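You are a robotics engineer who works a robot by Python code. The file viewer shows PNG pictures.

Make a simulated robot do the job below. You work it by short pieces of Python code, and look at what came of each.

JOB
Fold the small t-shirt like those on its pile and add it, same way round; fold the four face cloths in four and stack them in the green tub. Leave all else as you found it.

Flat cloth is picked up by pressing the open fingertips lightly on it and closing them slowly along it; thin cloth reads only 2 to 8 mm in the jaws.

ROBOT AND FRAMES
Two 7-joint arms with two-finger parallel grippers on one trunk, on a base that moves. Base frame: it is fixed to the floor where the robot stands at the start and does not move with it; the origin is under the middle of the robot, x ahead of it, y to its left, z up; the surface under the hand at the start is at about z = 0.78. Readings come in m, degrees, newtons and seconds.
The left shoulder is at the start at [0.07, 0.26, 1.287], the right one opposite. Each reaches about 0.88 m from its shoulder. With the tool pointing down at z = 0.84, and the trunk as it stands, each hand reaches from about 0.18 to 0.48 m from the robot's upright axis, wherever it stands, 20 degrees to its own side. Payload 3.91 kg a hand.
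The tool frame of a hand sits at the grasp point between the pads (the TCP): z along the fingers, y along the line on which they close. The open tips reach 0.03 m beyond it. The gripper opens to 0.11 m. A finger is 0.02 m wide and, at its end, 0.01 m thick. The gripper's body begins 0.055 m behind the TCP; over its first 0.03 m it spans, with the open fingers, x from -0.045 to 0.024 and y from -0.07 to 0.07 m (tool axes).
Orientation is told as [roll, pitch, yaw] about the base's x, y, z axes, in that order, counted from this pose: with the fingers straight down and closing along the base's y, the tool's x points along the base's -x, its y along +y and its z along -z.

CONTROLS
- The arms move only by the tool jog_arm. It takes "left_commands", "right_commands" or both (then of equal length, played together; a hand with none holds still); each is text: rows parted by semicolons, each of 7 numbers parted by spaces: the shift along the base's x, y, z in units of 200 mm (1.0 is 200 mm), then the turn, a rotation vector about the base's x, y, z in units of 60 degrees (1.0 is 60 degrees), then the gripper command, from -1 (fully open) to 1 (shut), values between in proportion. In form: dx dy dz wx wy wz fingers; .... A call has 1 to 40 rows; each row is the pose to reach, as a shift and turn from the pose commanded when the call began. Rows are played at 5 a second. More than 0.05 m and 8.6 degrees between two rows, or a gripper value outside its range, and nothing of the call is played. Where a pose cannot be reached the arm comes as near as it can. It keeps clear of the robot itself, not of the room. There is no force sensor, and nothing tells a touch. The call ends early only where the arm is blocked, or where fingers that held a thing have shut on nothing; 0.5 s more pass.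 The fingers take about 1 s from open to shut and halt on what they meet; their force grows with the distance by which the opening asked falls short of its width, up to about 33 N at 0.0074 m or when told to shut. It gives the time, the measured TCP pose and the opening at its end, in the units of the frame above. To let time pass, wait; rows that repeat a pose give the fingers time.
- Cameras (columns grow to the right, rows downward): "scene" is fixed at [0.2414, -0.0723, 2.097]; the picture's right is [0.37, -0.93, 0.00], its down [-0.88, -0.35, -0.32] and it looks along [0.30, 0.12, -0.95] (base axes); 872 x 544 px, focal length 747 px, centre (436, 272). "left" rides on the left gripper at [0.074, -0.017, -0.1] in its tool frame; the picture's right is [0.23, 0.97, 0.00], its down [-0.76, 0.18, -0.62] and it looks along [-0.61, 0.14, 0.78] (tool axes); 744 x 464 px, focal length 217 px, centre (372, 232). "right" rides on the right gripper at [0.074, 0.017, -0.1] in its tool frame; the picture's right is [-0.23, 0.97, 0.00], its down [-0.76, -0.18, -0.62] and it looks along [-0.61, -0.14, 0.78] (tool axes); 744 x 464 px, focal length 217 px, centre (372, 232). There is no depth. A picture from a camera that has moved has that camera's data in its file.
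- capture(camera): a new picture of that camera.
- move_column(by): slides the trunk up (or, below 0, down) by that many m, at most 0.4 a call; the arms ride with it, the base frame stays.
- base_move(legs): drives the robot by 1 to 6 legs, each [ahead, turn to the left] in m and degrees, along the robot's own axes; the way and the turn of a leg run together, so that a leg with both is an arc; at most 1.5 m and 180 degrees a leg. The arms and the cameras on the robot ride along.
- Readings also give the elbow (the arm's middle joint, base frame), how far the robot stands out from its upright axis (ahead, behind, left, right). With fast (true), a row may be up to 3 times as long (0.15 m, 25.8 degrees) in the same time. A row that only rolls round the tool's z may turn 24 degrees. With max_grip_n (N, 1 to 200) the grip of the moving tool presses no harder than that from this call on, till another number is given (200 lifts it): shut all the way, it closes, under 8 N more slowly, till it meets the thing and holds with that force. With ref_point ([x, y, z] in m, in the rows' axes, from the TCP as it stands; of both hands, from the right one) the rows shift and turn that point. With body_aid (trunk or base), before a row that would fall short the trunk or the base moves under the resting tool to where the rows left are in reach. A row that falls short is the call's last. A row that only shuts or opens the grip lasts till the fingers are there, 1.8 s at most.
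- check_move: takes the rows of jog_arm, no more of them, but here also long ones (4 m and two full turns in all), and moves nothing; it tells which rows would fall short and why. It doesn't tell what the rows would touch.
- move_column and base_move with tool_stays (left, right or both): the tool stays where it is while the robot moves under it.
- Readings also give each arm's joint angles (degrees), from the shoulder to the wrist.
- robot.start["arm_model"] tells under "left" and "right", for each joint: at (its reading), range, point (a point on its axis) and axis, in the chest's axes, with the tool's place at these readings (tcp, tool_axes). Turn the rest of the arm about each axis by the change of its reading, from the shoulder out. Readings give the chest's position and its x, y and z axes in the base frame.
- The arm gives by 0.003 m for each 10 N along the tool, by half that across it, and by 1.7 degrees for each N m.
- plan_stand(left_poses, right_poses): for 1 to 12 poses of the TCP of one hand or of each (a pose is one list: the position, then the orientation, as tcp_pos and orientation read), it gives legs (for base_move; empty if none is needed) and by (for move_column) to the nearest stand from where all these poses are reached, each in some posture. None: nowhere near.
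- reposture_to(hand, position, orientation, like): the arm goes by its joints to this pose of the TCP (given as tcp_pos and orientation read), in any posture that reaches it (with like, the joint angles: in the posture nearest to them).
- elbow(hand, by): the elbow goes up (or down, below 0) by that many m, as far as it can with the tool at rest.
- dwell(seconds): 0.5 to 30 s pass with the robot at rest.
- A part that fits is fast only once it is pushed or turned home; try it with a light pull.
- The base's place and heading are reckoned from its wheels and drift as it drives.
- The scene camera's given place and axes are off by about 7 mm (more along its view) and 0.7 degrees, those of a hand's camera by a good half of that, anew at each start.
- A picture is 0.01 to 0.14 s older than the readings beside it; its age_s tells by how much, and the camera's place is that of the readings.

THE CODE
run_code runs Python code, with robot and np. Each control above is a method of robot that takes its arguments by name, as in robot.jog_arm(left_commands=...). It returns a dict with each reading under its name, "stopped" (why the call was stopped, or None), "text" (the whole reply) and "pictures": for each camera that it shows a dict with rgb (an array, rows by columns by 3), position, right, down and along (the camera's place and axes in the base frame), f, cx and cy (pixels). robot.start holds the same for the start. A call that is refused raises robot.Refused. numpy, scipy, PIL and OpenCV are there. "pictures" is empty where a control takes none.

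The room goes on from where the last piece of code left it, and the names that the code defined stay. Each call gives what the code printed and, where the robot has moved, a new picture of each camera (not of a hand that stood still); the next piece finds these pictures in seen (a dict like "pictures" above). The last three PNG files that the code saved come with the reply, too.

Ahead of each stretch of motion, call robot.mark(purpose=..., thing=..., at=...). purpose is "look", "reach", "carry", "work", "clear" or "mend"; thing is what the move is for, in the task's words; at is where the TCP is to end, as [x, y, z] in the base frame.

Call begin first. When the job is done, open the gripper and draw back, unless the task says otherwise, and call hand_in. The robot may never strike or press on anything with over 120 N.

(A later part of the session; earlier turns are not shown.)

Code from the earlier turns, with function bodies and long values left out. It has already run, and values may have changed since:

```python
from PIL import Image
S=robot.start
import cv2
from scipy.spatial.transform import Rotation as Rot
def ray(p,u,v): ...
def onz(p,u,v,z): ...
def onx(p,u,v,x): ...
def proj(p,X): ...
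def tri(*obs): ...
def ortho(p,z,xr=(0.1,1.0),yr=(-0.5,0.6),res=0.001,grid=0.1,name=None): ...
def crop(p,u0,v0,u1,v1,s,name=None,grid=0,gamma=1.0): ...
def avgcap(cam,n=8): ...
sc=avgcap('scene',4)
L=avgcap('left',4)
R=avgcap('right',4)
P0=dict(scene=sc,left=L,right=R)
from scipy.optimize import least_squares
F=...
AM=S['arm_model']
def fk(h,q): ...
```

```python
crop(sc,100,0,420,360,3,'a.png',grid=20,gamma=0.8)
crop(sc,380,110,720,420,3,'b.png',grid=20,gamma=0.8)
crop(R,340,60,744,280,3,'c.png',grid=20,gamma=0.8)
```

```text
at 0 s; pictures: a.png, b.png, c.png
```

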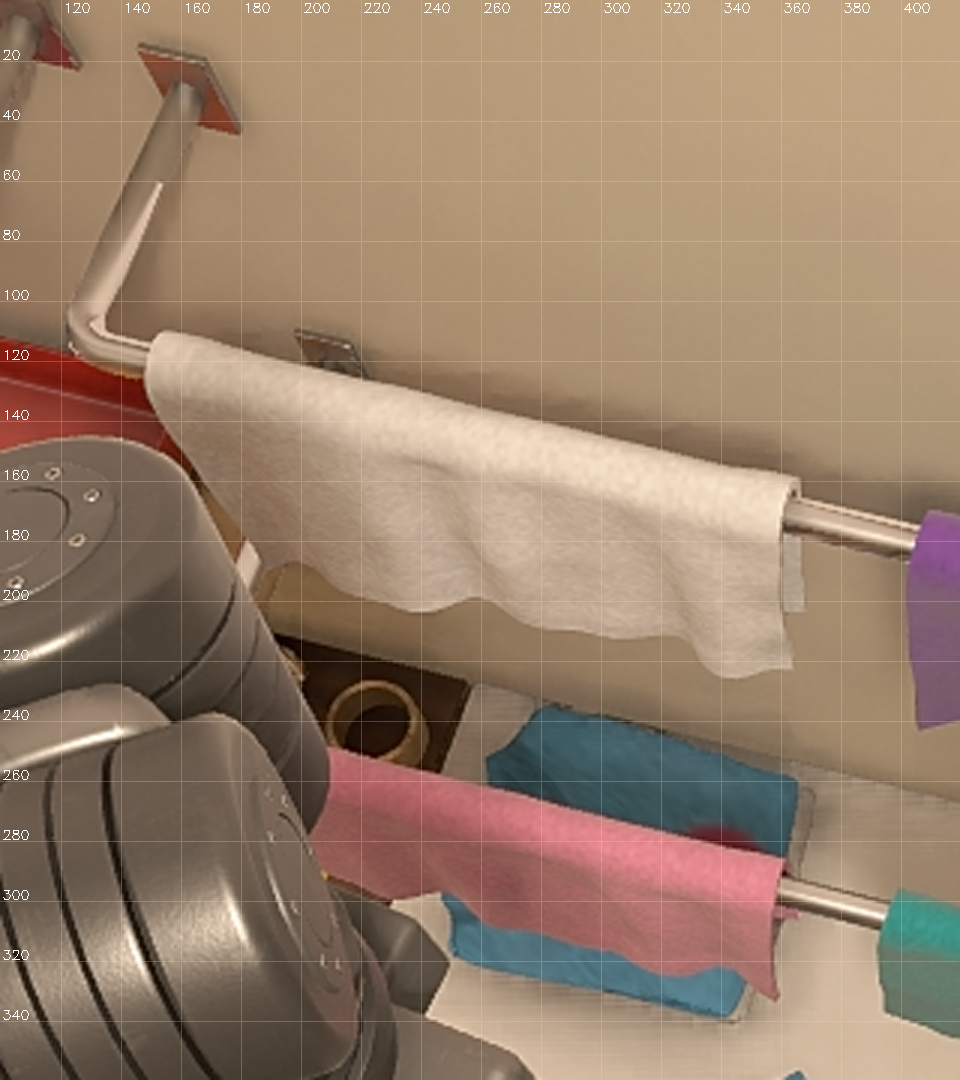

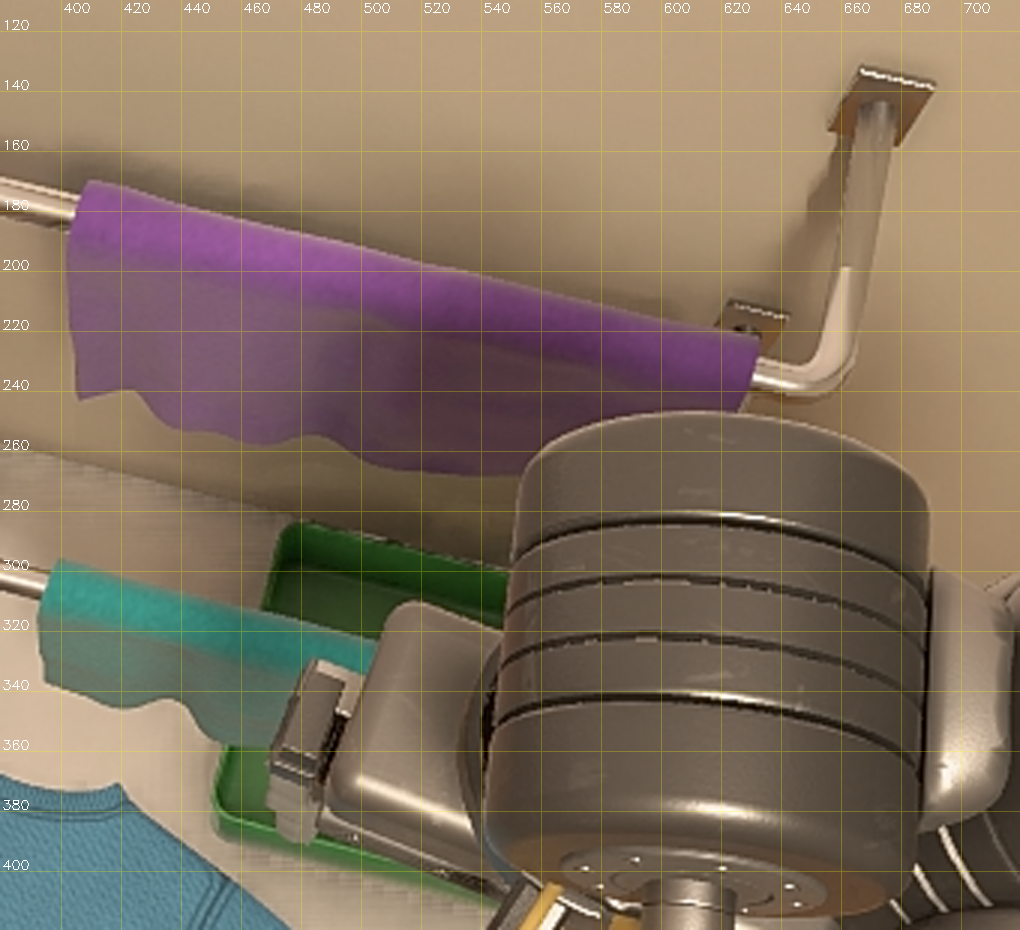

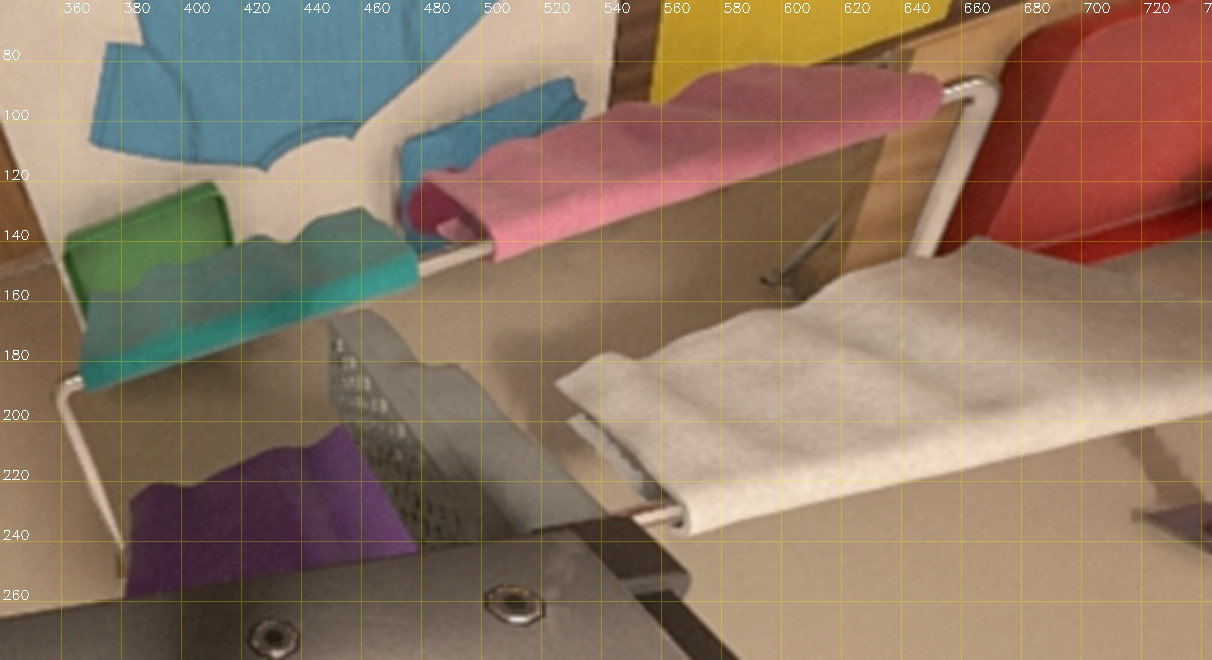

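```python
crop(L,190,120,560,310,4,'a.png',grid=20,gamma=0.8)
crop(L,400,0,744,280,3,'b.png',grid=20,gamma=0.8)
```

```text
at 0 s; pictures: a.png, b.png
```

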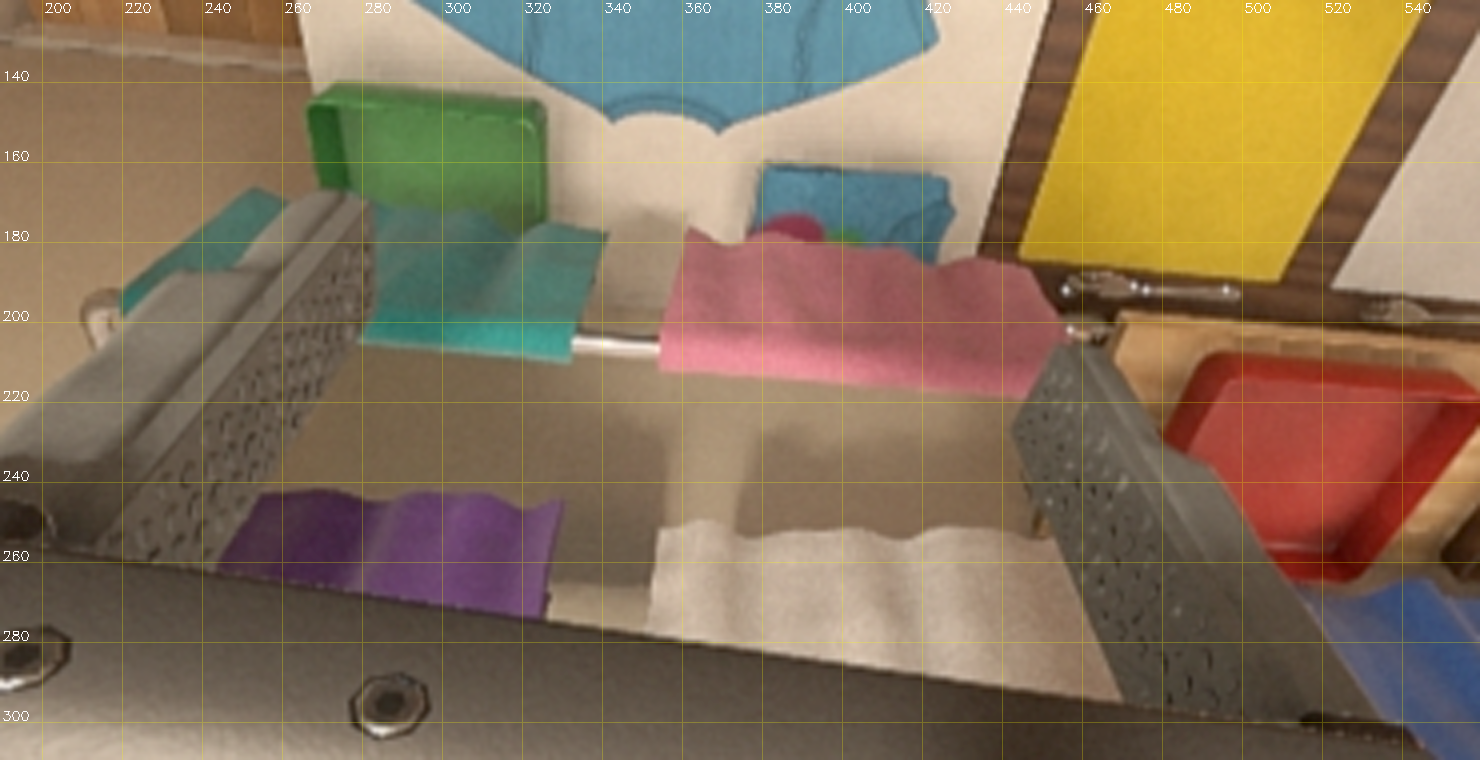

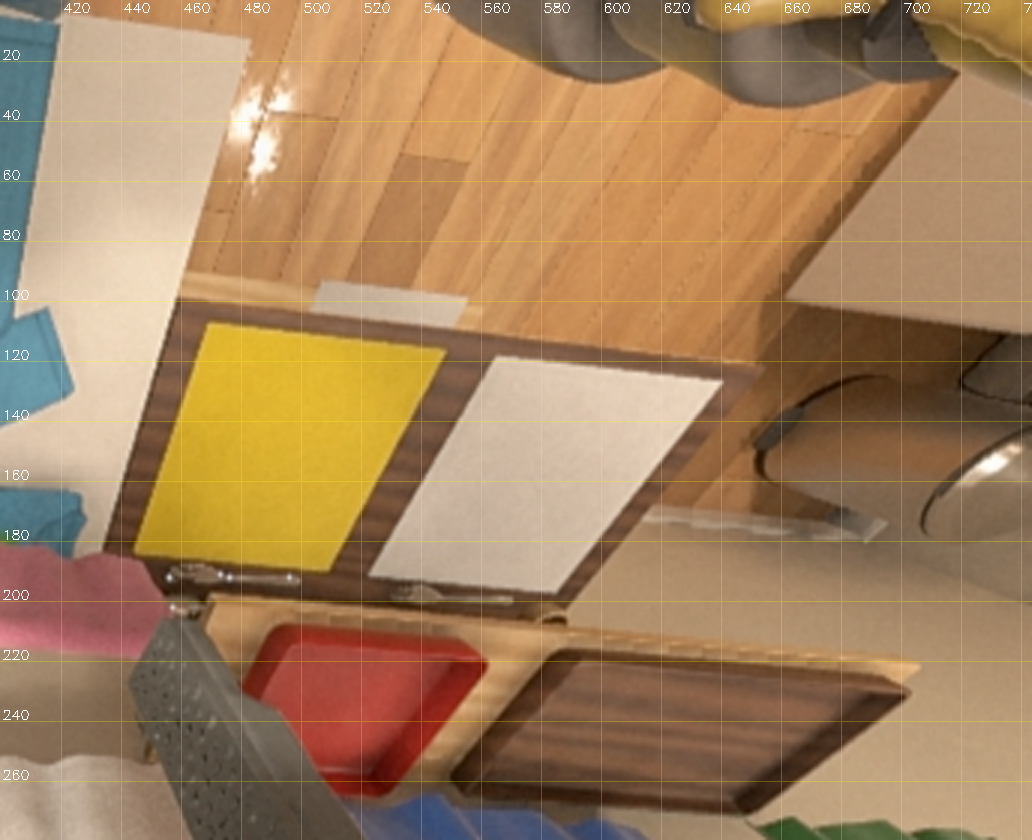

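```python
G={'pinkR_rail':dict(scene=(359,294.5),left=(354.3,206.3),right=(503.5,142)),
'tealL_rail':dict(scene=(394.5,303.5),left=(332.3,205),right=(479,149.5)),
'pinkR_bot':dict(scene=(358,332.5),left=(361.3,176),right=(481,116.5)),
'tealL_bot':dict(scene=(394.5,336.5),left=(341.5,177.5),right=(460,128.5)),
'whiteR_bot':dict(scene=(363.3,222.5),left=(354,251.5),right=(524.5,187.5)),
'purpL_bot':dict(scene=(405.5,243),left=(330.3,244),right=(454.5,201)),
'whiteR_rail':dict(scene=(361,171),right=(566,230.5)),
'whiteR_back':dict(scene=(367.3,203),right=(529,199.5)),
'pinkR_back':dict(scene=(366,305),right=(485.5,136)),
'tealR_rail':dict(right=(366.5,186.5),left=(219.5,195.5)),
'pileNL':dict(scene=(250.5,318),left=(426.5,164),right=(529.5,85.5)),
'pileNR':dict(scene=(343.5,339),left=(381,161),right=(474.5,107)),
}
def adj(p,x):
    # x: 3 shift + 3 rotvec, in the camera's own axes
    C=np.stack([p['right'],p['down'],p['along']],1)
    U,_,Vt=np.linalg.svd(C);C=U@Vt
    C2=C@Rot.from_rotvec(x[3:6]).as_matrix()
    q=dict(p);q['position']=p['position']+C@x[:3];q['right'],q['down'],q['along']=C2.T
    return q
cams=['scene','left','right']
Fk=[k for k in F if len(F[k])>1];Gk=list(G)
x0=np.r_[np.zeros(18),0.782,np.concatenate([onz(L,*F[k]['left'],0.782)[:2] for k in Fk]),np.concatenate([tri(*[(P0[c],*uv) for c,uv in G[k].items()])[0] for k in Gk])]
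def resid(x):
    C={c:adj(P0[c],x[6*i:6*i+6]) for i,c in enumerate(cams)};r=[]
    for j,k in enumerate(Fk):
        X=np.r_[x[19+2*j:21+2*j],x[18]]
        for c,uv in F[k].items(): r+=list((proj(C[c],X)-uv)/0.5)
    o=19+2*len(Fk)
    for j,k in enumerate(Gk):
        for c,uv in G[k].items(): r+=list((proj(C[c],x[o+3*j:o+3*j+3])-uv)/1.0)
    r+=list(x[:3]/[.007,.007,.012])+list(x[3:6]/np.radians(.7))
    for i in (1,2): r+=list(x[6*i:6*i+3]/.004)+list(x[6*i+3:6*i+6]/np.radians(.4))
    r.append((x[18]-0.782)/0.005)
    return np.array(r)
sol=least_squares(resid,x0);x=sol.x
print(np.round(resid(x),1))
CAL={c:x[6*i:6*i+6].copy() for i,c in enumerate(cams)}
for c in cams: print(c,CAL[c][:3],np.degrees(CAL[c][3:]))
print('z',x[18])
for j,k in enumerate(Fk): print(k,x[19+2*j:21+2*j])
o=19+2*len(Fk)
for j,k in enumerate(Gk): print(k,x[o+3*j:o+3*j+3])
C0={c:adj(P0[c],CAL[c]) for c in cams}
print('hemL',onz(C0['left'],419.5,7.7,x[18]),'tabL',onz(C0['left'],483.1,12.7,x[18]),'tabFL',onz(C0['scene'],256.5,227.5,x[18]))
```

```text
[ -0.5   0.8  -0.3   0.3   0.3   1.3  -0.7   0.3  -0.4  -0.   -0.4   1.   -0.2  -0.7   0.1  -0.5  -0.9  -0.3  -0.7  -1.1  -0.3  -0.4  -1.7  -0.6
   0.3   0.5   1.1   0.3  -0.    0.4   0.5  -0.1  -0.    0.2   0.4  -0.6   0.4   0.8  -0.8  -0.7   0.2  -0.5   0.    0.4  -1.5   0.3  -0.4   1.5
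  -1.7   0.   -1.6   0.5  -0.2   1.2  -1.9   0.6  -0.8   0.5  -0.2   0.4  -0.6   0.8  -1.   -0.1  -0.5   0.3  -1.2   0.2  -1.5   0.4  -0.3   1.1
  -1.6   0.4  14.1  -3.9  -0.2  -7.   19.  -10.2  -2.3   1.1  -1.7   2.6  -1.5   0.8  -1.3   2.   -0.3   0.3  -0.2   0.6  -0.6  -0.9   0.2   1.
  -0.2   0.3   0.    0.2  -0.    0.3  -1.    0.3  -0.6   0.3  -0.8   0.8   0.5   1.5  -1.2   2.2  -0.3   0.2  -1.2  -0.2   0.8   1.   -0.2   1.2
   1.7   0.3  -0.8   0.4  -0.3  -1.6  -0.2]
scene [ 0.0038  0.0103 -0.0145] [ 1.5514 -0.1822  0.1414]
left [-0.0047 -0.0009  0.0032] [ 0.3981 -0.0761  0.4789]
right [ 0.0068  0.0014 -0.0031] [ 0.1512 -0.1322 -0.6596]
z 0.7809256516549988
neckL [0.4832 0.1614]
neckR [0.495  0.0616]
slRlow [ 0.3294 -0.0967]
pitR [ 0.3396 -0.0595]
slLlow [0.2844 0.2771]
pitL [0.3044 0.243 ]
slRtip [ 0.4168 -0.136 ]
slLtip [0.3581 0.3356]
pinkR_rail [0.4758 0.128  1.1934]
tealL_rail [0.4799 0.0801 1.1972]
pinkR_bot [0.4586 0.1362 1.0573]
tealL_bot [0.4716 0.0841 1.0637]
whiteR_bot [0.5441 0.1439 1.2651]
purpL_bot [0.581  0.0841 1.1835]
whiteR_rail [0.5491 0.136  1.3944]
whiteR_back [0.5599 0.143  1.2893]
pinkR_back [0.4886 0.1305 1.1089]
tealR_rail [ 0.5063 -0.156   1.1995]
pileNL [0.4695 0.3826 0.7992]
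pileNR [0.4909 0.2059 0.8164]
hemL [0.075  0.2119 0.7809] tabL [0.0463 0.3837 0.7809] tabFL [0.6419 0.4595 0.7809]
at 0 s; pictures: none, as the robot has not moved
```

```python
del G['purpL_bot']['right']
sol=least_squares(resid,x0);x=sol.x
print(np.abs(resid(x)).max())
CAL={c:x[6*i:6*i+6].copy() for i,c in enumerate(cams)}
for c in cams: print(c,CAL[c][:3],np.degrees(CAL[c][3:]))
print('z',x[18])
TH=np.radians(6.7)
EU=np.array([np.cos(TH),np.sin(TH),0]);EV=np.array([-np.sin(TH),np.cos(TH),0]);EZ=np.array([0,0,1.])
RT=np.stack([EU,EV,EZ],1)
def T(p): # base -> table frame
    return np.asarray(p,float)@RT
def B(p): # table -> base
    return np.asarray(p,float)@RT.T
for j,k in enumerate(Fk): print(k,T(np.r_[x[19+2*j:21+2*j],x[18]]))
o=19+2*len(Fk)
for j,k in enumerate(Gk): print(k,T(x[o+3*j:o+3*j+3]))
C0={c:adj(P0[c],CAL[c]) for c in cams}
print('hemL',T(onz(C0['left'],419.5,7.7,x[18])),'tabL',T(onz(C0['left'],483.1,12.7,x[18])),'tabFL',T(onz(C0['scene'],256.5,227.5,x[18])))
print('tabR',T(onz(C0['left'],242.5,1,x[18])),T(onz(C0['left'],267,140,x[18])))
def orthoT(p,z,ur=(0.05,0.75),vr=(-0.35,0.5),res=0.001,grid=0.05,name=None,gamma=1.0):
    q=dict(p)
    for k in ('position','right','down','along'): q[k]=T(p[k])
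    if gamma!=1: q['rgb']=(255*(p['rgb']/255.)**gamma).astype(np.uint8)
    return ortho(q,z,ur,vr,res,grid,name)
_=orthoT(C0['left'],0.781,name='a.png',res=0.0008);_=orthoT(C0['scene'],0.781,name='b.png',res=0.0008)
_=orthoT(C0['scene'],0.805,ur=(0.45,0.75),vr=(0.05,0.45),name='c.png',res=0.0004,gamma=0.7)
```

```text
1.6284267914686803
scene [-0.0023  0.0001 -0.003 ] [ 1.1399 -0.0835 -0.17  ]
left [-0.0001 -0.0008  0.0024] [ 0.2424 -0.2028  0.2792]
right [-0.0008  0.001  -0.0016] [ 0.1455  0.2586 -0.203 ]
z 0.7823721176521389
neckL [0.4994 0.1055 0.7824]
neckR [0.4997 0.0057 0.7824]
slRlow [ 0.3182 -0.132   0.7824]
pitR [ 0.3324 -0.0964  0.7824]
slLlow [0.3161 0.2425 0.7824]
pitL [0.332  0.2064 0.7824]
slRtip [ 0.3995 -0.1823  0.7824]
slLtip [0.3966 0.293  0.7824]
pinkR_rail [0.4933 0.0759 1.1826]
tealL_rail [0.4917 0.0272 1.1875]
pinkR_bot [0.4761 0.0858 1.0466]
tealL_bot [0.4826 0.0319 1.0548]
whiteR_bot [0.5629 0.0834 1.2574]
purpL_bot [0.5539 0.0282 1.2472]
whiteR_rail [0.569  0.0762 1.3844]
whiteR_back [0.5808 0.0825 1.2762]
pinkR_back [0.5094 0.08   1.0852]
tealR_rail [ 0.4898 -0.2183  1.191 ]
pileNL [0.5097 0.3237 0.8051]
pileNR [0.5126 0.1489 0.8158]
hemL [0.1009 0.2029 0.7824] tabL [0.0923 0.3764 0.7824] tabFL [0.6872 0.3808 0.7824]
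tabR [ 0.1374 -0.2661  0.7824] [ 0.491  -0.2695  0.7824]
at 0 s; pictures: a.png, b.png, c.png
```

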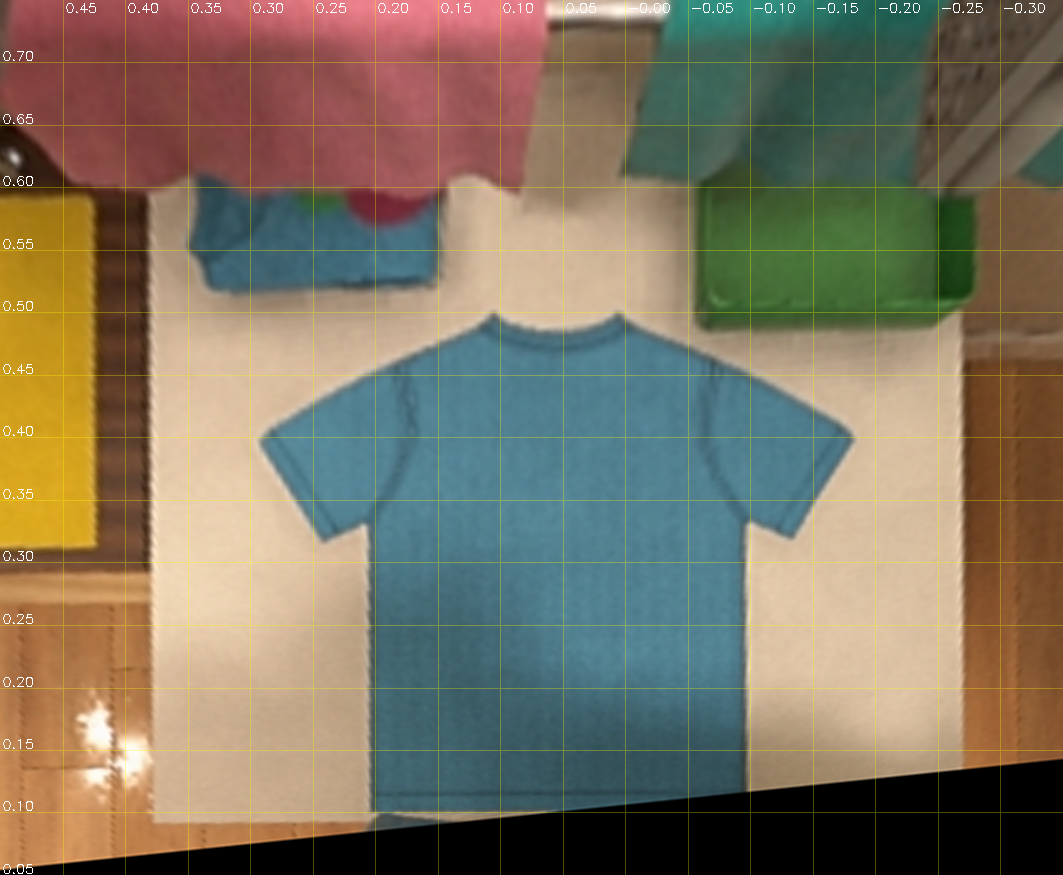

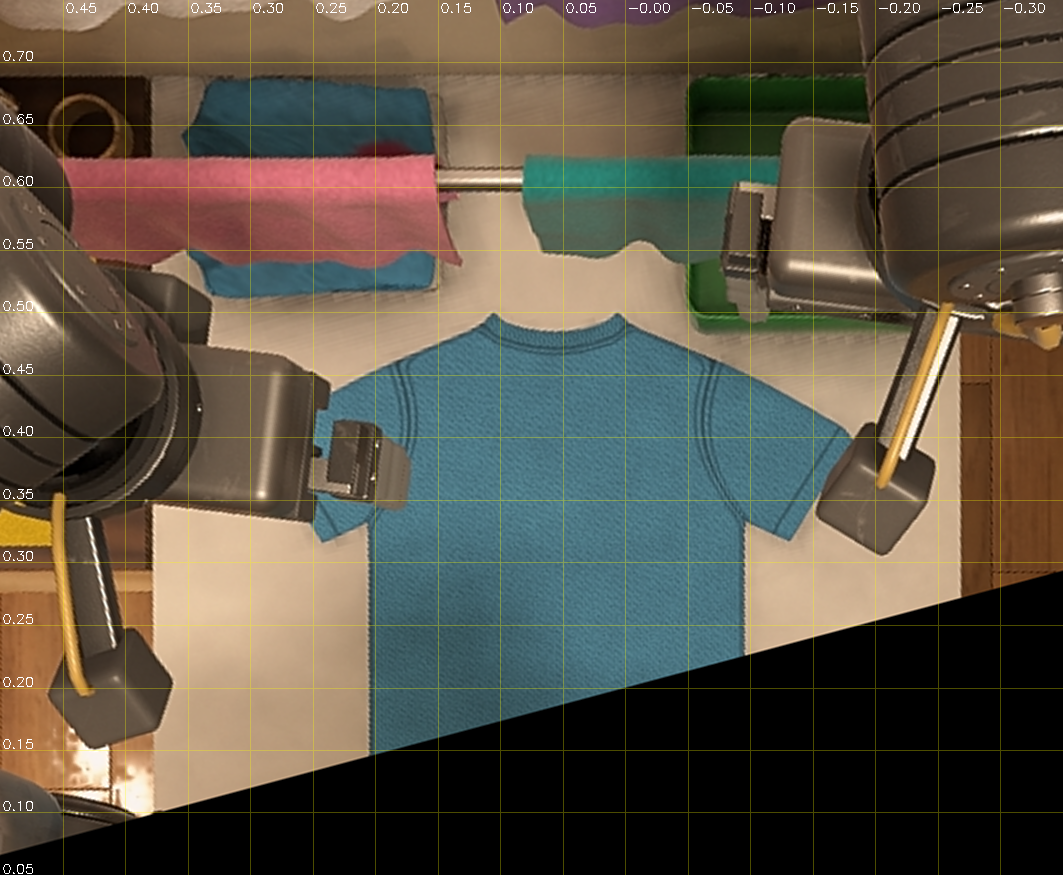

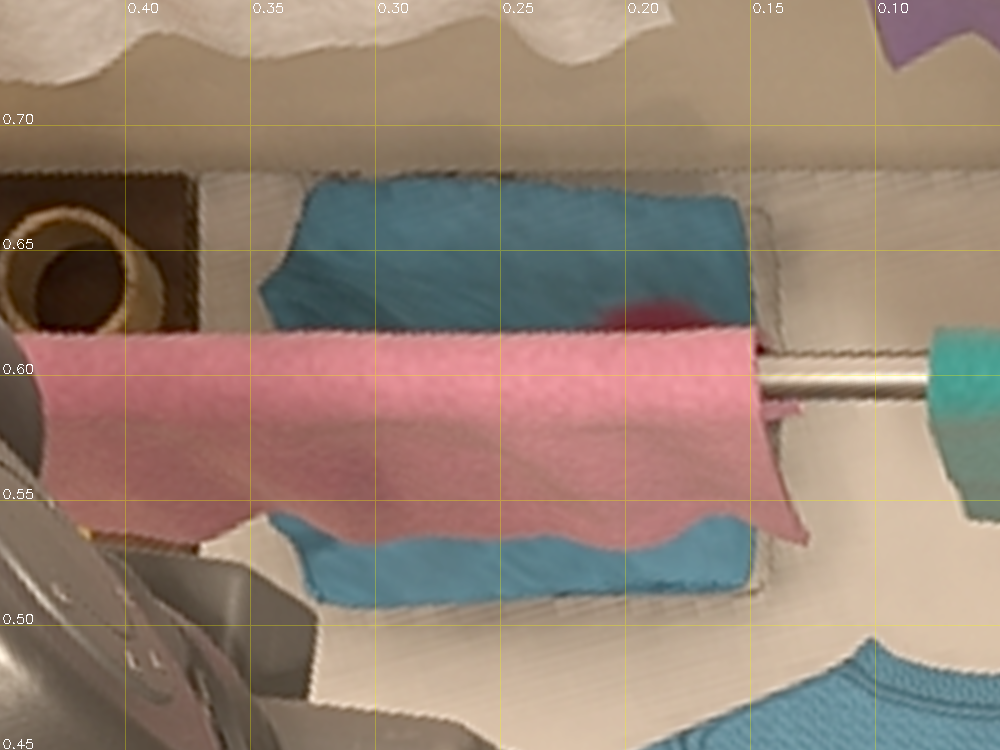

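```python
import time
R0=np.diag([-1.,1,-1])
def Rz(d): return Rot.from_euler('z',d,degrees=True).as_matrix()
def Ry(d): return Rot.from_euler('y',d,degrees=True).as_matrix()
def Rx(d): return Rot.from_euler('x',d,degrees=True).as_matrix()
def ori2R(o): return Rot.from_euler('xyz',o,degrees=True).as_matrix()@R0
def R2ori(Rm): return Rot.from_matrix(Rm@R0.T).as_euler('xyz',degrees=True)
def TR(yaw=0,pitch=0,roll=0):
    # tool in the table frame: yaw about its own axis, then fingers pitched to +u, then fingers rolled to +v
    return Rx(roll)@Ry(-pitch)@Rz(yaw)@R0
RNG=np.array(AM['left']['range'])
def ik(h,p,Rt,q0,qp=None,it=60,w=0.05,margin=3):
    q=np.array(q0,float);lo,hi=RNG[:,0]+margin,RNG[:,1]-margin
    for k in range(it):
        pp,Rr,pts,axs=fk(h,q)
        e=np.r_[p-pp,0.2*Rot.from_matrix(Rt@Rr.T).as_rotvec()]
        J=np.r_[np.cross(axs,pp-pts).T,0.2*axs.T]
        free=np.ones(7,bool)
        for _ in range(3):
            Jf=J*free;Ji=Jf.T@np.linalg.inv(Jf@Jf.T+1e-4*np.eye(6))
            dq=Ji@e
            if qp is not None and k<it-10: dq+=(np.diag(free*1.)-Ji@Jf)@np.radians(qp-q)*w
            bad=((q<=lo)&(dq<0))|((q>=hi)&(dq>0))
            if not bad.any():break
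            free&=~bad
        dq=np.degrees(dq);m=np.abs(dq).max()
        if m>15:dq*=15/m
        q=np.clip(q+dq,lo,hi)
        if m<0.01 and np.linalg.norm(e)<2e-4:break
    return q,float(np.linalg.norm(e))
def chestT(x,y,hd,z): # chest pose in the table frame
    return T([x,y,z]),RT.T@Rz(hd)
def arc(d,phi,st=(0,0,0)):
    a=np.radians(phi);h=np.radians(st[2]);c=d if abs(a)<1e-9 else 2*d/a*np.sin(a/2)
    return st[0]+c*np.cos(h+a/2),st[1]+c*np.sin(h+a/2),st[2]+phi
QP={'left':np.array([30,30,-30,80,10,-60,0.]),'right':np.array([30,30,-30,80,10,-60,0.])}
def solve(h,ch,p,Rt,q0=None,qp=None):
    cp,cR=ch
    return ik(h,cR.T@(np.asarray(p)-cp),cR.T@Rt,QP[h] if q0 is None else q0,qp)
for h in ('left','right'):
    print(h,fk(h,QP[h])[0],R2ori(fk(h,QP[h])[1]))
def sols(h,ch,p,Rt,n=25,seed=0):
    rg=np.random.default_rng(seed);out=[]
    for i in range(n):
        q0=np.array([rg.uniform(-20,130),rg.uniform(-20,90),rg.uniform(-130,130),rg.uniform(30,120),rg.uniform(-60,60),rg.uniform(-100,100),rg.uniform(-120,120)])
        q,e=solve(h,ch,p,Rt,q0)
        if e<1e-3: out.append(q)
    return out
ch=chestT(*arc(-0.15,15),1.17)
t=time.time()
for h,p in (('left',[0.375,0.245,0.81]),('right',[0.125,0.18,0.81])):
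    for q in sorted(sols(h,ch,p,TR()),key=lambda q:q[0]): print(h,q.round(0),(ch[0]+ch[1]@fk(h,q)[2][3]).round(2))
print(time.time()-t)
```

```text
left [ 0.6975  0.4331 -0.3767] [ 46.1809 -33.5534 -33.5605]
right [ 0.6976 -0.4329 -0.3767] [-46.1679 -33.5672  33.5704]
left [ 84.  20. -99.  83. -78.  -4. 145.] [0.23 0.42 1.13]
left [  95.   17. -121.   87.  -61.    6.  153.] [0.24 0.4  1.19]
left [ 103.   11. -139.   90.  -44.   13.  161.] [0.24 0.37 1.23]
0.939305305480957
at 0 s; pictures: none, as the robot has not moved
```

```python
L1=np.hypot(0.031,0.3783)
def _rot(ax,a):
    a=np.radians(a);c,s=np.cos(a),np.sin(a);M=np.zeros(np.shape(a)+(3,3));i,j=[(1,2),(2,0),(0,1)][ax]
    M[...,ax,ax]=1;M[...,i,i]=c;M[...,j,j]=c;M[...,i,j]=-s;M[...,j,i]=s;return M
def allik(h,ch,p,Rt,step=4,margin=2):
    cp,cR=ch;s=1 if h=='left' else -1
    p=cR.T@(np.asarray(p,float)-cp);R7=cR.T@Rt@R0;Sh=np.array([0.0699,0.2601*s,0])
    W6=p+R7@[0,0,0.19]
    q7=np.arange(-170,171,step)*1.;q6=np.arange(-115,116,2.5)
    s6=np.einsum('nji,j->ni',R7@_rot(2,-q7),Sh-W6)
    def f(s6,q6,sg):
        c,sn=np.cos(np.radians(q6)),np.sin(np.radians(q6))
        a=c*s6[...,0]-sn*s6[...,2];cc=sn*s6[...,0]+c*s6[...,2]-0.0774;b=s6[...,1]+0*a
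        r=sg*np.hypot(b,cc)
        return np.hypot(a-0.031,r-0.2321)-L1,a,b,cc,r
    out=[]
    for sg in (1,-1):
        g=f(s6[:,None,:],q6[None,:],sg)[0]
        i,j=np.nonzero(g[:,:-1]*g[:,1:]<0)
        if not len(i):continue
        Q6=q6[j]+2.5*g[i,j]/(g[i,j]-g[i,j+1]);Q7=q7[i]
        _,a,b,cc,r=f(s6[i],Q6,sg)
        t5=np.degrees(np.arctan2(sg*b,sg*cc))
        Q4=np.degrees(np.arctan2(a-0.031,r-0.2321)-np.arctan2(-0.031,0.3783));Q4=(Q4+180)%360-180
        R3=R7@_rot(2,-Q7)@_rot(1,Q6)@_rot(0,-t5)@_rot(1,Q4)
        e=Rot.from_matrix(R3).as_euler('YXZ',degrees=True)
        for e2 in (e,np.c_[e[:,0]+180,180-e[:,1],e[:,2]+180]):
            e2=(e2+180)%360-180
            out.append(np.c_[-e2[:,0],s*e2[:,1],s*e2[:,2],Q4,s*t5,Q6,Q7])
    if not out:return np.zeros((0,7))
    Q=np.concatenate(out);return Q[((Q>RNG[:,0]+margin)&(Q<RNG[:,1]-margin)).all(1)]
def fkb(h,ch,Q):
    # batch: shoulder, elbow, J5, J6, tcp and link frames, table frame
    cp,cR=ch;s=1 if h=='left' else -1;Q=np.atleast_2d(Q)
    R3=cR@_rot(1,-Q[:,0])@_rot(0,s*Q[:,1])@_rot(2,s*Q[:,2]);R4=R3@_rot(1,-Q[:,3]);R5=R4@_rot(0,s*Q[:,4]);R6=R5@_rot(1,-Q[:,5]);R7=R6@_rot(2,Q[:,6])
    Sh=np.tile(cp+cR@[0.0699,0.2601*s,0],(len(Q),1));E=Sh+R3@[0.031,0,-0.3783];W5=E+R4@[-0.031,0,-0.2321];W6=W5+R5@[0,0,-0.0774];P=W6+R7@[0,0,-0.19]
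    return dict(S=Sh,E=E,W5=W5,W6=W6,P=P,R4=R4,R5=R5,R7=R7)
ch0=chestT(0,0,0,1.2867)
Q=allik('left',ch0,T(S['left_tcp_pos']),RT.T@ori2R(S['left_orientation']));print(Q[np.argsort(np.abs(Q-S['left_joint angles']).sum(1))[:3]].round(1))
Q=allik('right',ch0,T(S['right_tcp_pos']),RT.T@ori2R(S['right_orientation']));print(Q[np.argsort(np.abs(Q-S['right_joint angles']).sum(1))[:3]].round(1))
def show(h,ch,p,Rt,step=10):
    Q=allik(h,ch,p,Rt,step)
    print(h,p,len(Q))
    if len(Q):
        E=fkb(h,ch,Q)['E']
        for i in np.argsort(Q[:,6]): print('   ',Q[i].round(0),E[i].round(2))
for z in (1.287,1.17):
    ch=chestT(*arc(-0.15,15),z)
    show('left',ch,[0.375,0.245,0.81],TR());show('right',ch,[0.125,0.18,0.81],TR())
```

```text
[]
[[ 164.4   10.5 -140.1   75.9   65.7  109.6   78. ]
 [ 162.5   11.4 -136.6   75.6   66.9  111.8   74. ]
 [ 166.1    9.5 -143.1   76.4   64.2  107.6   82. ]]
left [0.375, 0.245, 0.81] 15
    [  33.   -1.  -35.   67.   73. -108.  -50.] [0.11 0.28 0.98]
    [  30.   -1.  -31.   71.   60. -107.  -40.] [0.1  0.28 0.97]
    [  28.   -1.  -26.   75.   47. -105.  -30.] [0.09 0.27 0.97]
    [  26.   -2.  -22.   77.   33. -105.  -20.] [0.08 0.27 0.96]
    [  25.   -3.  -16.   79.   18. -104.  -10.] [0.07 0.27 0.96]
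    [  24.   -4.  -11.   79.    4. -104.    0.] [0.07 0.26 0.96]
    [  24.   -5.   -6.   79.  -11. -104.   10.] [0.07 0.25 0.96]
    [  25.   -7.   -0.   78.  -26. -104.   20.] [0.07 0.25 0.96]
    [  26.   -8.    5.   76.  -40. -105.   30.] [0.08 0.24 0.96]
    [  28.   -9.   10.   73.  -54. -106.   40.] [0.09 0.24 0.97]
    [  30.  -10.   15.   69.  -67. -107.   50.] [0.1  0.24 0.98]
    [  33.  -11.   19.   64.  -80. -110.   60.] [0.12 0.24 0.99]
    [ 68.  17. -93.  67. -73. -16. 130.] [0.21 0.39 1.15]
    [  77.   15. -114.   71.  -60.   -3.  140.] [0.23 0.39 1.19]
    [  85.   10. -132.   75.  -47.    5.  150.] [0.24 0.36 1.23]
right [0.125, 0.18, 0.81] 6
    [   8.  -19.  -52.   87.  -19. -107.  -80.] [ 0.   -0.1   0.94]
    [  10.  -17.  -58.   87.   -2. -107.  -70.] [ 0.01 -0.1   0.94]
    [  12.  -16.  -64.   87.   14. -107.  -60.] [ 0.02 -0.11  0.94]
    [  15.  -16.  -70.   86.   30. -108.  -50.] [ 0.04 -0.11  0.95]
    [  18.  -16.  -76.   83.   46. -109.  -40.] [ 0.05 -0.1   0.95]
    [  21.  -17.  -82.   80.   62. -111.  -30.] [ 0.07 -0.09  0.96]
left [0.375, 0.245, 0.81] 2
    [  92.   18. -114.   86.  -66.    3.  150.] [0.23 0.41 1.17]
    [ 102.   11. -137.   90.  -45.   12.  160.] [0.24 0.37 1.23]
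right [0.125, 0.18, 0.81] 0
at 0 s; pictures: none, as the robot has not moved
```

```python
_allik=allik;_fkb=fkb
def allik(h,ch,p,Rt,step=4,margin=2):
    Q=_allik(h,ch,p,Rt,step,margin)
    if h=='right': Q[:,6]*=-1
    return Q
def fkb(h,ch,Q):
    Q=np.array(np.atleast_2d(Q),float)
    if h=='right': Q[:,6]*=-1
    return _fkb(h,ch,Q)
def spheres(h,ch,q):
    k={a:b[0] for a,b in fkb(h,ch,q).items()};o=[];nm=[]
    def seg(a,b,r,n,name):
        for t in np.linspace(0,1,n): o.append(np.r_[a+(b-a)*t,r]);nm.append(name)
    seg(k['S'],k['E'],0.06,7,'upper');seg(k['E'],k['W5'],0.047,7,'fore')
    seg(k['W5']-k['R5'][:,0]*0.02,k['W5']+k['R5'][:,0]*0.02,0.043,2,'j5');seg(k['W6']-k['R5'][:,1]*0.02,k['W6']+k['R5'][:,1]*0.02,0.043,2,'j6')
    Rt=k['R7']@R0;P=k['P']
    seg(k['W6'],P-Rt[:,2]*0.12,0.038,3,'flange')
    for zz in (-0.075,-0.105): seg(P+Rt@[-0.01,-0.045,zz],P+Rt@[-0.01,0.045,zz],0.032,3,'body')
    s=-1 if h=='left' else 1
    seg(P+Rt@[0.085,0.017*s,-0.11],P+Rt@[0.05,0.01*s,-0.14],0.022,2,'cam')
    seg(P+Rt@[0,0,-0.04],P+Rt@[0,0,0.018],0.012,3,'finger')
    return np.array(o),np.array(nm)
ZT=0.781
def envclear(sp,nm,cloths=('pink','teal','white','purple')):
    c,r=sp[:,:3],sp[:,3];d={}
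    def box(lo,hi): return np.linalg.norm(np.maximum(np.maximum(np.array(lo)-c,c-np.array(hi)),0),axis=1)-r
    nf=nm!='finger'
    d['table']=np.where(nf,box([0.092,-0.268,0.5],[0.69,0.378,ZT]),1);d['wall']=0.69-c[:,0]-r
    d['railLo']=box([0.483,-0.255,1.179],[0.499,0.36,1.195]);d['railHi']=box([0.561,-0.255,1.377],[0.577,0.36,1.393])
    for v in (-0.25,0.355):
        d[f'brLo{v}']=box([0.483,v-0.008,1.179],[0.69,v+0.008,1.195]);d[f'brHi{v}']=box([0.561,v-0.008,1.377],[0.69,v+0.008,1.393])
    bx=dict(pink=([0.47,0.076,1.047],[0.512,0.325,1.2]),teal=([0.47,-0.22,1.05],[0.512,0.03,1.2]),white=([0.55,0.076,1.25],[0.59,0.325,1.4]),purple=([0.55,-0.22,1.245],[0.59,0.03,1.4]))
    for k in cloths:d[k]=box(*bx[k])
    d['tub']=np.where(nf,box([0.49,-0.268,0.78],[0.68,-0.05,0.835]),1)
    d['shelf']=box([0.47,0.40,0.98],[0.69,1.0,1.12])
    k=min(d,key=lambda k:d[k].min());return round(float(d[k].min()),3),k,str(nm[d[k].argmin()])
def armclear(a,b):
    D=np.linalg.norm(a[0][:,None,:3]-b[0][None,:,:3],axis=2)-a[0][:,None,3]-b[0][None,:,3]
    i,j=np.unravel_index(D.argmin(),D.shape);return round(float(D.min()),3),str(a[1][i]),str(b[1][j])
def best(h,ch,p,Rt,qref=None):
    Q=allik(h,ch,p,Rt,margin=0)
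    if not len(Q):return None,-1
    m=np.minimum(Q-RNG[:,0],RNG[:,1]-Q).min(1)
    if qref is None:
        sc_=np.minimum(m,12)-0.03*np.abs(Q[:,4])-0.03*np.abs(Q[:,0]-25)-100*(Q[:,5]>-25)
    else: sc_=np.minimum(m,6)*3-np.linalg.norm(Q-qref,axis=1)
    i=sc_.argmax();return Q[i],float(m[i])
def pair(ch,pl,Rl,pr,Rr):
    ql,ml=best('left',ch,pl,Rl);qr,mr=best('right',ch,pr,Rr)
    if ql is None or qr is None:return f'none {ql is None} {qr is None}'
    a,b=spheres('left',ch,ql),spheres('right',ch,qr)
    return f'm {ml:.0f} {mr:.0f} arms {armclear(a,b)} env {envclear(*a)} {envclear(*b)} {ql.round(0)} {qr.round(0)}'
def tip(u,v,z,Rt): return np.array([u,v,z])-Rt[:,2]*0.03
for d,phi,z in ((-0.15,15,1.287),(-0.2,12,1.287),(-0.15,15,1.25),(-0.1,15,1.287),(-0.2,12,1.24)):
    ch=chestT(*arc(d,phi),z);print('stand',d,phi,z)
    for pit in (0,):
        for s in (1,-1):
            for roll,ts,tm in ((0,0.19,0.125),(40,-0.02,0.055)):
                Rt=TR(0,pit,roll*s);far=tip(0.375,0.055+s*ts,0.785,Rt);near=tip(0.125,0.055+s*tm,0.785,Rt)
                print('  ',s,roll,'own far ',pair(ch,*( (far,Rt,near,Rt) if s==1 else (near,Rt,far,Rt))))
                print('  ',s,roll,'own near',pair(ch,*( (far,Rt,near,Rt) if s==-1 else (near,Rt,far,Rt))))
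```

```text
stand -0.15 15 1.287
   1 0 own far  m 10 7 arms (-0.023, 'fore', 'body') env (0.06, 'pink', 'j6') (0.077, 'table', 'body') [  24.   -4.  -10.   80.    1. -105.    2.] [  13.  -16.  -66.   87.   18. -108.   58.]
   1 0 own near none False True
   1 40 own far  none True False
   1 40 own near none True False
   -1 0 own far  m 4 5 arms (0.009, 'body', 'fore') env (0.077, 'table', 'body') (0.058, 'teal', 'j6') [   6.  -11.  -62.   98.    0. -111.   54.] [  15.   -1.   -8.   94.    2. -110.   14.]
   -1 0 own near none True False
   -1 40 own far  none False True
   -1 40 own near none False True
stand -0.2 12 1.287
   1 0 own far  m 14 4 arms (-0.021, 'fore', 'j6') env (0.06, 'pink', 'j6') (0.077, 'table', 'body') [  30.   -4.   -7.   70.    1. -101.    2.] [  16.  -19.  -60.   81.   18. -105.   50.]
   1 0 own near none False True
   1 40 own far  none True False
   1 40 own near none True False
   -1 0 own far  m 6 10 arms (0.009, 'body', 'fore') env (0.077, 'table', 'body') (0.058, 'teal', 'j6') [   9.  -13.  -55.   93.    1. -109.   50.] [  25.   -4.   -7.   80.   -1. -105.   14.]
   -1 0 own near none True False
   -1 40 own far  none False True
   -1 40 own near none False True
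stand -0.15 15 1.25
   1 0 own far  m 4 1 arms (-0.039, 'fore', 'body') env (0.06, 'pink', 'j6') (0.077, 'table', 'body') [  26.   -5.  -10.   85.    1. -111.    2.] [  10.  -19.  -57.   93.   -3. -114.   70.]
   1 0 own near none True True
   1 40 own far  none True False
   1 40 own near none True False
   -1 0 own far  none True False
   -1 0 own near none True False
   -1 40 own far  none False True
   -1 40 own near none False True
stand -0.1 15 1.287
   1 0 own far  m 6 6 arms (-0.034, 'fore', 'body') env (0.06, 'pink', 'j6') (0.077, 'table', 'body') [  17.   -3.  -11.   92.    1. -109.    2.] [   7.  -16.  -66.   92.    1. -109.   74.]
   1 0 own near none False True
   1 40 own far  none True False
   1 40 own near none True False
   -1 0 own far  m 3 3 arms (0.011, 'body', 'fore') env (0.077, 'table', 'body') (0.057, 'teal', 'j6') [   5.   -8.  -70.  103.    5. -112.   58.] [   8.   -2.   -8.  104.   -2. -112.   18.]
   -1 0 own near none True False
   -1 40 own far  none False True
   -1 40 own near none False True
stand -0.2 12 1.24
   1 0 own far  m 6 2 arms (-0.034, 'fore', 'body') env (0.06, 'pink', 'j6') (0.077, 'table', 'body') [  32.   -4.   -7.   77.    1. -109.    2.] [  15.  -21.  -54.   87.   -0. -113.   62.]
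   1 0 own near none False True
   1 40 own far  none True False
   1 40 own near none True False
   -1 0 own far  m 2 3 arms (-0.002, 'body', 'fore') env (0.077, 'table', 'body') (0.058, 'teal', 'j6') [  78.  -21. -113.   92.  -72.  -12. -162.] [  26.   -4.   -7.   86.   -1. -112.   14.]
   -1 0 own near none True False
   -1 40 own far  none False True
   -1 40 own near none False True
at 0 s; pictures: none, as the robot has not moved
```

```python
def chS(u,v,hd,z): return np.array([u,v,z]),Rz(hd)
def evalstand(ch,poses,verbose=False):
    worst=99;wc=9
    for pl,Rl,pr,Rr in poses:
        ql,ml=best('left',ch,pl,Rl)
        if ql is None or ql[5]>-25:return None
        qr,mr=best('right',ch,pr,Rr)
        if qr is None or qr[5]>-25:return None
        a,b=spheres('left',ch,ql),spheres('right',ch,qr)
        c=armclear(a,b)[0];worst=min(worst,ml,mr,ql[3]-20,qr[3]-20);wc=min(wc,c)
    return worst,wc
def foldposes(s,pit,r0,r1,r1h):
    out=[]
    for roll,rollh,ts,tm in ((r0,r0,0.19,0.125),(r1,r1h,-0.02,0.055)):
        Rf=TR(0,pit,roll*s);Rn=TR(0,pit,rollh*s)
        out.append((tip(0.125,0.055+s*tm,0.785,Rn),Rn,tip(0.375,0.055+s*ts,0.785,Rf),Rf))
    return out
t=time.time();res=[]
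for pit in (0,15):
  for u in (-0.05,-0.1,-0.15,-0.2):
    for v in (0,-0.05,-0.1,-0.15,-0.2):
        for hd in (10,20,30,40,50):
            for z in (1.24,1.29):
                ch=chS(u,v,hd,z)
                r=evalstand(ch,foldposes(1,pit,0,35,30)+foldposes(-1,pit,0,25,20))
                if r: res.append((min(r[0],r[1]*200),r,pit,u,v,hd,z))
    if time.time()-t>50:break
res.sort(key=lambda r:-r[0]);print(len(res),time.time()-t)
for r in res[:25]:print(np.round(r[1],3),r[2:])
```

```text
10 1.1012985706329346
[3.804 0.052] (15, -0.2, -0.1, 40, 1.29)
[2.984 0.095] (15, -0.15, -0.15, 40, 1.29)
[2.076 0.069] (15, -0.2, -0.15, 50, 1.29)
[1.711 0.095] (15, -0.15, -0.2, 50, 1.29)
[1.508 0.034] (15, -0.2, -0.05, 30, 1.29)
[1.504 0.035] (0, -0.15, -0.2, 50, 1.29)
[1.147 0.046] (15, -0.2, -0.2, 50, 1.29)
[1.013 0.015] (15, -0.2, -0.05, 40, 1.29)
[ 0.521 -0.007] (15, -0.2, 0, 30, 1.29)
[-5.043  0.051] (15, -0.2, -0.15, 40, 1.29)
at 0 s; pictures: none, as the robot has not moved
```

```python
def hmargin(h,ch,p,Rt):
    q,m=best(h,ch,p,Rt)
    if q is None or q[5]>-25:return None,-20
    return q,min(m,q[3]-25)
def evalflap(ch,s,pn,pf,rn,rf,near='left'):
    far='right' if near=='left' else 'left';worst=99;wc=9
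    for k,ts,tm,zs,zn in ((0,0.19,0.125,0.785,0.785),(0.5,0.085,0.085,0.87,0.82),(1,-0.02,0.055,0.79,0.79)):
        Rf=TR(0,pf,rf*s*k);Rn=TR(0,pn,rn*s*k)
        qn,mn=hmargin(near,ch,tip(0.125,0.055+s*tm,zn,Rn),Rn)
        if qn is None:return -20,0
        qf,mf=hmargin(far,ch,tip(0.375,0.055+s*ts,zs,Rf),Rf)
        if qf is None:return -20,0
        worst=min(worst,mn,mf);wc=min(wc,armclear(spheres(near,ch,qn),spheres(far,ch,qf))[0])
    return worst,wc
rg=np.random.default_rng(0);t=time.time();res=[]
while time.time()-t<40:
    u,v,hd,z=rg.uniform(-0.27,-0.05),rg.uniform(-0.25,0.05),rg.uniform(10,60),rg.uniform(1.22,1.38)
    ch=chS(u,v,hd,z)
    a=evalflap(ch,1,10,10,35,40)
    if a[0]<3:continue
    b=max([evalflap(ch,-1,pn,pf,20,25)+(pn,pf) for pn in (0,15) for pf in (10,20)],key=lambda r:min(r[0],r[1]*200))
    res.append((min(a[0],b[0],a[1]*200,b[1]*200),a,b,(u,v,hd,z)))
res.sort(key=lambda r:-r[0]);print(len(res))
for r in res[:15]:print(np.round(r[1],3),np.round(r[2],3),np.round(r[3],2))
res.sort(key=lambda r:-min(r[1][0],r[1][1]*200))
for r in res[:8]:print('L',np.round(r[1],3),np.round(r[2],3),np.round(r[3],2))
r=robot.check_move(left_commands='0 0.5 -2 0 0 0 -1');print(r['text'])
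```

```text
917
[12.424  0.076] [13.235  0.086 15.    20.   ] [-0.16 -0.1  41.73  1.37]
[14.846  0.076] [10.264  0.086 15.    20.   ] [-0.16 -0.11 45.21  1.38]
[9.974 0.068] [ 9.843  0.086 15.    20.   ] [-0.15 -0.07 42.04  1.37]
[9.584 0.088] [ 9.44   0.086 15.    20.   ] [-0.13 -0.09 42.39  1.37]
[9.31  0.074] [ 9.334  0.086 15.    20.   ] [-0.15 -0.08 42.    1.36]
[11.377  0.071] [ 9.209  0.086 15.    20.   ] [-0.19 -0.15 55.09  1.36]
[9.345 0.046] [ 9.829  0.059 15.    20.   ] [-0.17 -0.03 33.25  1.38]
[12.49   0.045] [ 9.037  0.065 15.    20.   ] [-0.18 -0.05 38.96  1.37]
[14.519  0.072] [ 8.9    0.086 15.    20.   ] [-0.15 -0.1  50.45  1.37]
[13.474  0.088] [ 8.829  0.086 15.    20.   ] [-0.16 -0.15 52.82  1.36]
[10.663  0.09 ] [ 8.797  0.056  0.    20.   ] [-0.12 -0.09 44.51  1.37]
[12.933  0.09 ] [ 8.785  0.086 15.    20.   ] [-0.14 -0.12 47.23  1.36]
[8.761 0.086] [12.179  0.086 15.    20.   ] [-0.14 -0.09 38.35  1.38]
[10.609  0.08 ] [ 8.735  0.086 15.    20.   ] [-0.18 -0.17 56.81  1.37]
[8.372 0.078] [ 8.763  0.086 15.    20.   ] [-0.17 -0.11 40.89  1.35]
L [16.463  0.102] [-20   0   0  10] [-0.05 -0.16 57.81  1.38]
L [16.192  0.102] [ 1.627  0.058  0.    20.   ] [-0.07 -0.17 59.11  1.36]
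L [16.124  0.102] [ 3.423  0.058  0.    20.   ] [-0.08 -0.12 58.98  1.38]
L [16.091  0.102] [-20   0   0  10] [-0.05 -0.19 59.06  1.37]
L [15.431  0.102] [ 3.848  0.058  0.    20.   ] [-0.1  -0.14 57.93  1.37]
L [15.29   0.102] [-20   0   0  10] [-0.11 -0.18 53.77  1.35]
L [15.278  0.102] [-20   0   0  10] [-0.1  -0.17 52.92  1.36]
L [15.19   0.102] [-20   0   0  10] [-0.06 -0.21 58.54  1.36]
left hand would fall short: row 1 (row 1: joint 5, 6 at its end (1 is at the shoulder); short by 0.409 m and 0.0 degrees; the last pose is in reach with the trunk moved by -0.2 m; with body_aid the robot looks for a place from which the rows are in reach)
at 0 s; pictures: scene
```

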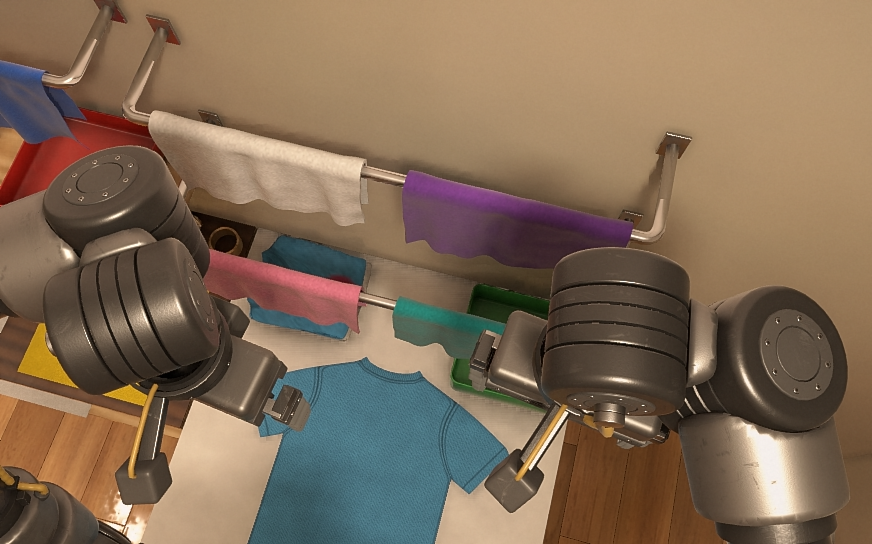

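```python
st=arc(-0.13,9,arc(-0.06,40));print(st)
chA=chestT(*st,1.37);print(chA[0])
tg={'left':(tip(0.125,0.18,0.90,TR(0,10,0)),TR(0,10,0)),'right':(tip(0.27,0.08,0.93,TR(0,10,0)),TR(0,10,0))}
qq={}
for h in tg:
    q,m=best(h,chA,*tg[h]);qq[h]=q;print(h,q.round(0),m)
    q0=np.array(S[h+'_joint angles']);a=fkb(h,chA,q0)['P'][0];b=tg[h][0]
    for t in np.linspace(0,1,11):
        qi=q0+(q-q0)*t;k=fkb(h,chA,qi);P=k['P'][0]
        d=np.linalg.norm(np.cross(P-a,b-a))/np.linalg.norm(b-a)
        print('  ',round(t,1),P.round(2),(k['R7'][0]@[0,0,-1]).round(2),round(d,2),k['E'][0].round(2),envclear(*spheres(h,chA,qi)))
```

```text
(np.float64(-0.14787078696493164), np.float64(-0.11113155510246073), 49)
[-0.1598 -0.0931  1.37  ]
left [  80.    1. -118.  107.  -60.  -26.  150.] 22.0
   0.0 [-0.04  0.2   1.6 ] [ 0. -0. -1.] 0.0 [-0.26  0.31  1.71] (0.581, 'white', 'body')
   0.1 [-0.01  0.16  1.57] [-0.21 -0.31 -0.93] 0.04 [-0.21  0.33  1.69] (0.514, 'white', 'body')
   0.2 [0.04 0.13 1.54] [-0.29 -0.58 -0.76] 0.09 [-0.17  0.35  1.67] (0.454, 'white', 'body')
   0.3 [0.1  0.11 1.5 ] [-0.23 -0.77 -0.6 ] 0.14 [-0.13  0.37  1.64] (0.362, 'white', 'cam')
   0.4 [0.16 0.1  1.43] [-0.08 -0.86 -0.5 ] 0.18 [-0.1   0.39  1.6 ] (0.289, 'white', 'cam')
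   0.5 [0.21 0.1  1.35] [ 0.09 -0.86 -0.5 ] 0.2 [-0.07  0.4   1.55] (0.249, 'pink', 'cam')
   0.6 [0.23 0.11 1.25] [ 0.21 -0.77 -0.6 ] 0.2 [-0.04  0.41  1.5 ] (0.208, 'pink', 'body')
   0.7 [0.23 0.12 1.15] [ 0.26 -0.62 -0.74] 0.17 [-0.02  0.41  1.45] (0.185, 'pink', 'body')
   0.8 [0.2  0.14 1.05] [ 0.25 -0.43 -0.87] 0.12 [-0.01  0.4   1.4 ] (0.22, 'pink', 'body')
   0.9 [0.16 0.16 0.98] [ 0.2  -0.21 -0.96] 0.06 [0.   0.4  1.35] (0.235, 'table', 'body')
   1.0 [0.12 0.18 0.93] [ 0.17 -0.   -0.98] 0.0 [0.   0.38 1.29] (0.192, 'table', 'body')
right [  96.    8. -135.  114.  -55.  -17. -126.] 11.920360270923254
   0.0 [0.19 0.07 1.62] [-0.  0. -1.] 0.0 [ 0.19 -0.19  1.72] (0.378, 'teal', 'upper')
   0.1 [0.17 0.11 1.57] [-0.29 -0.04 -0.95] 0.05 [ 0.22 -0.16  1.71] (0.362, 'wall', 'j5')
   0.2 [0.16 0.16 1.52] [-0.51 -0.01 -0.86] 0.1 [ 0.25 -0.13  1.69] (0.323, 'white', 'j5')
   0.3 [0.16 0.21 1.46] [-0.63  0.08 -0.77] 0.14 [ 0.28 -0.11  1.66] (0.272, 'white', 'fore')
   0.4 [0.17 0.24 1.39] [-0.65  0.18 -0.74] 0.17 [ 0.3  -0.08  1.63] (0.221, 'white', 'j6')
   0.5 [0.19 0.26 1.3 ] [-0.6   0.25 -0.76] 0.19 [ 0.32 -0.06  1.59] (0.193, 'white', 'j6')
   0.6 [0.21 0.25 1.21] [-0.49  0.27 -0.83] 0.18 [ 0.34 -0.04  1.56] (0.18, 'pink', 'j6')
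   0.7 [0.22 0.23 1.13] [-0.34  0.23 -0.91] 0.15 [ 0.35 -0.03  1.52] (0.147, 'pink', 'j6')
   0.8 [0.24 0.18 1.05] [-0.18  0.15 -0.97] 0.1 [ 0.36 -0.02  1.47] (0.143, 'pink', 'j6')
   0.9 [0.25 0.13 1.  ] [ 0.    0.06 -1.  ] 0.05 [ 0.36 -0.01  1.43] (0.129, 'purple', 'upper')
   1.0 [0.26 0.08 0.96] [ 0.17 -0.   -0.98] 0.0 [ 0.37 -0.    1.38] (0.125, 'purple', 'upper')
at 0 s; pictures: none, as the robot has not moved
```

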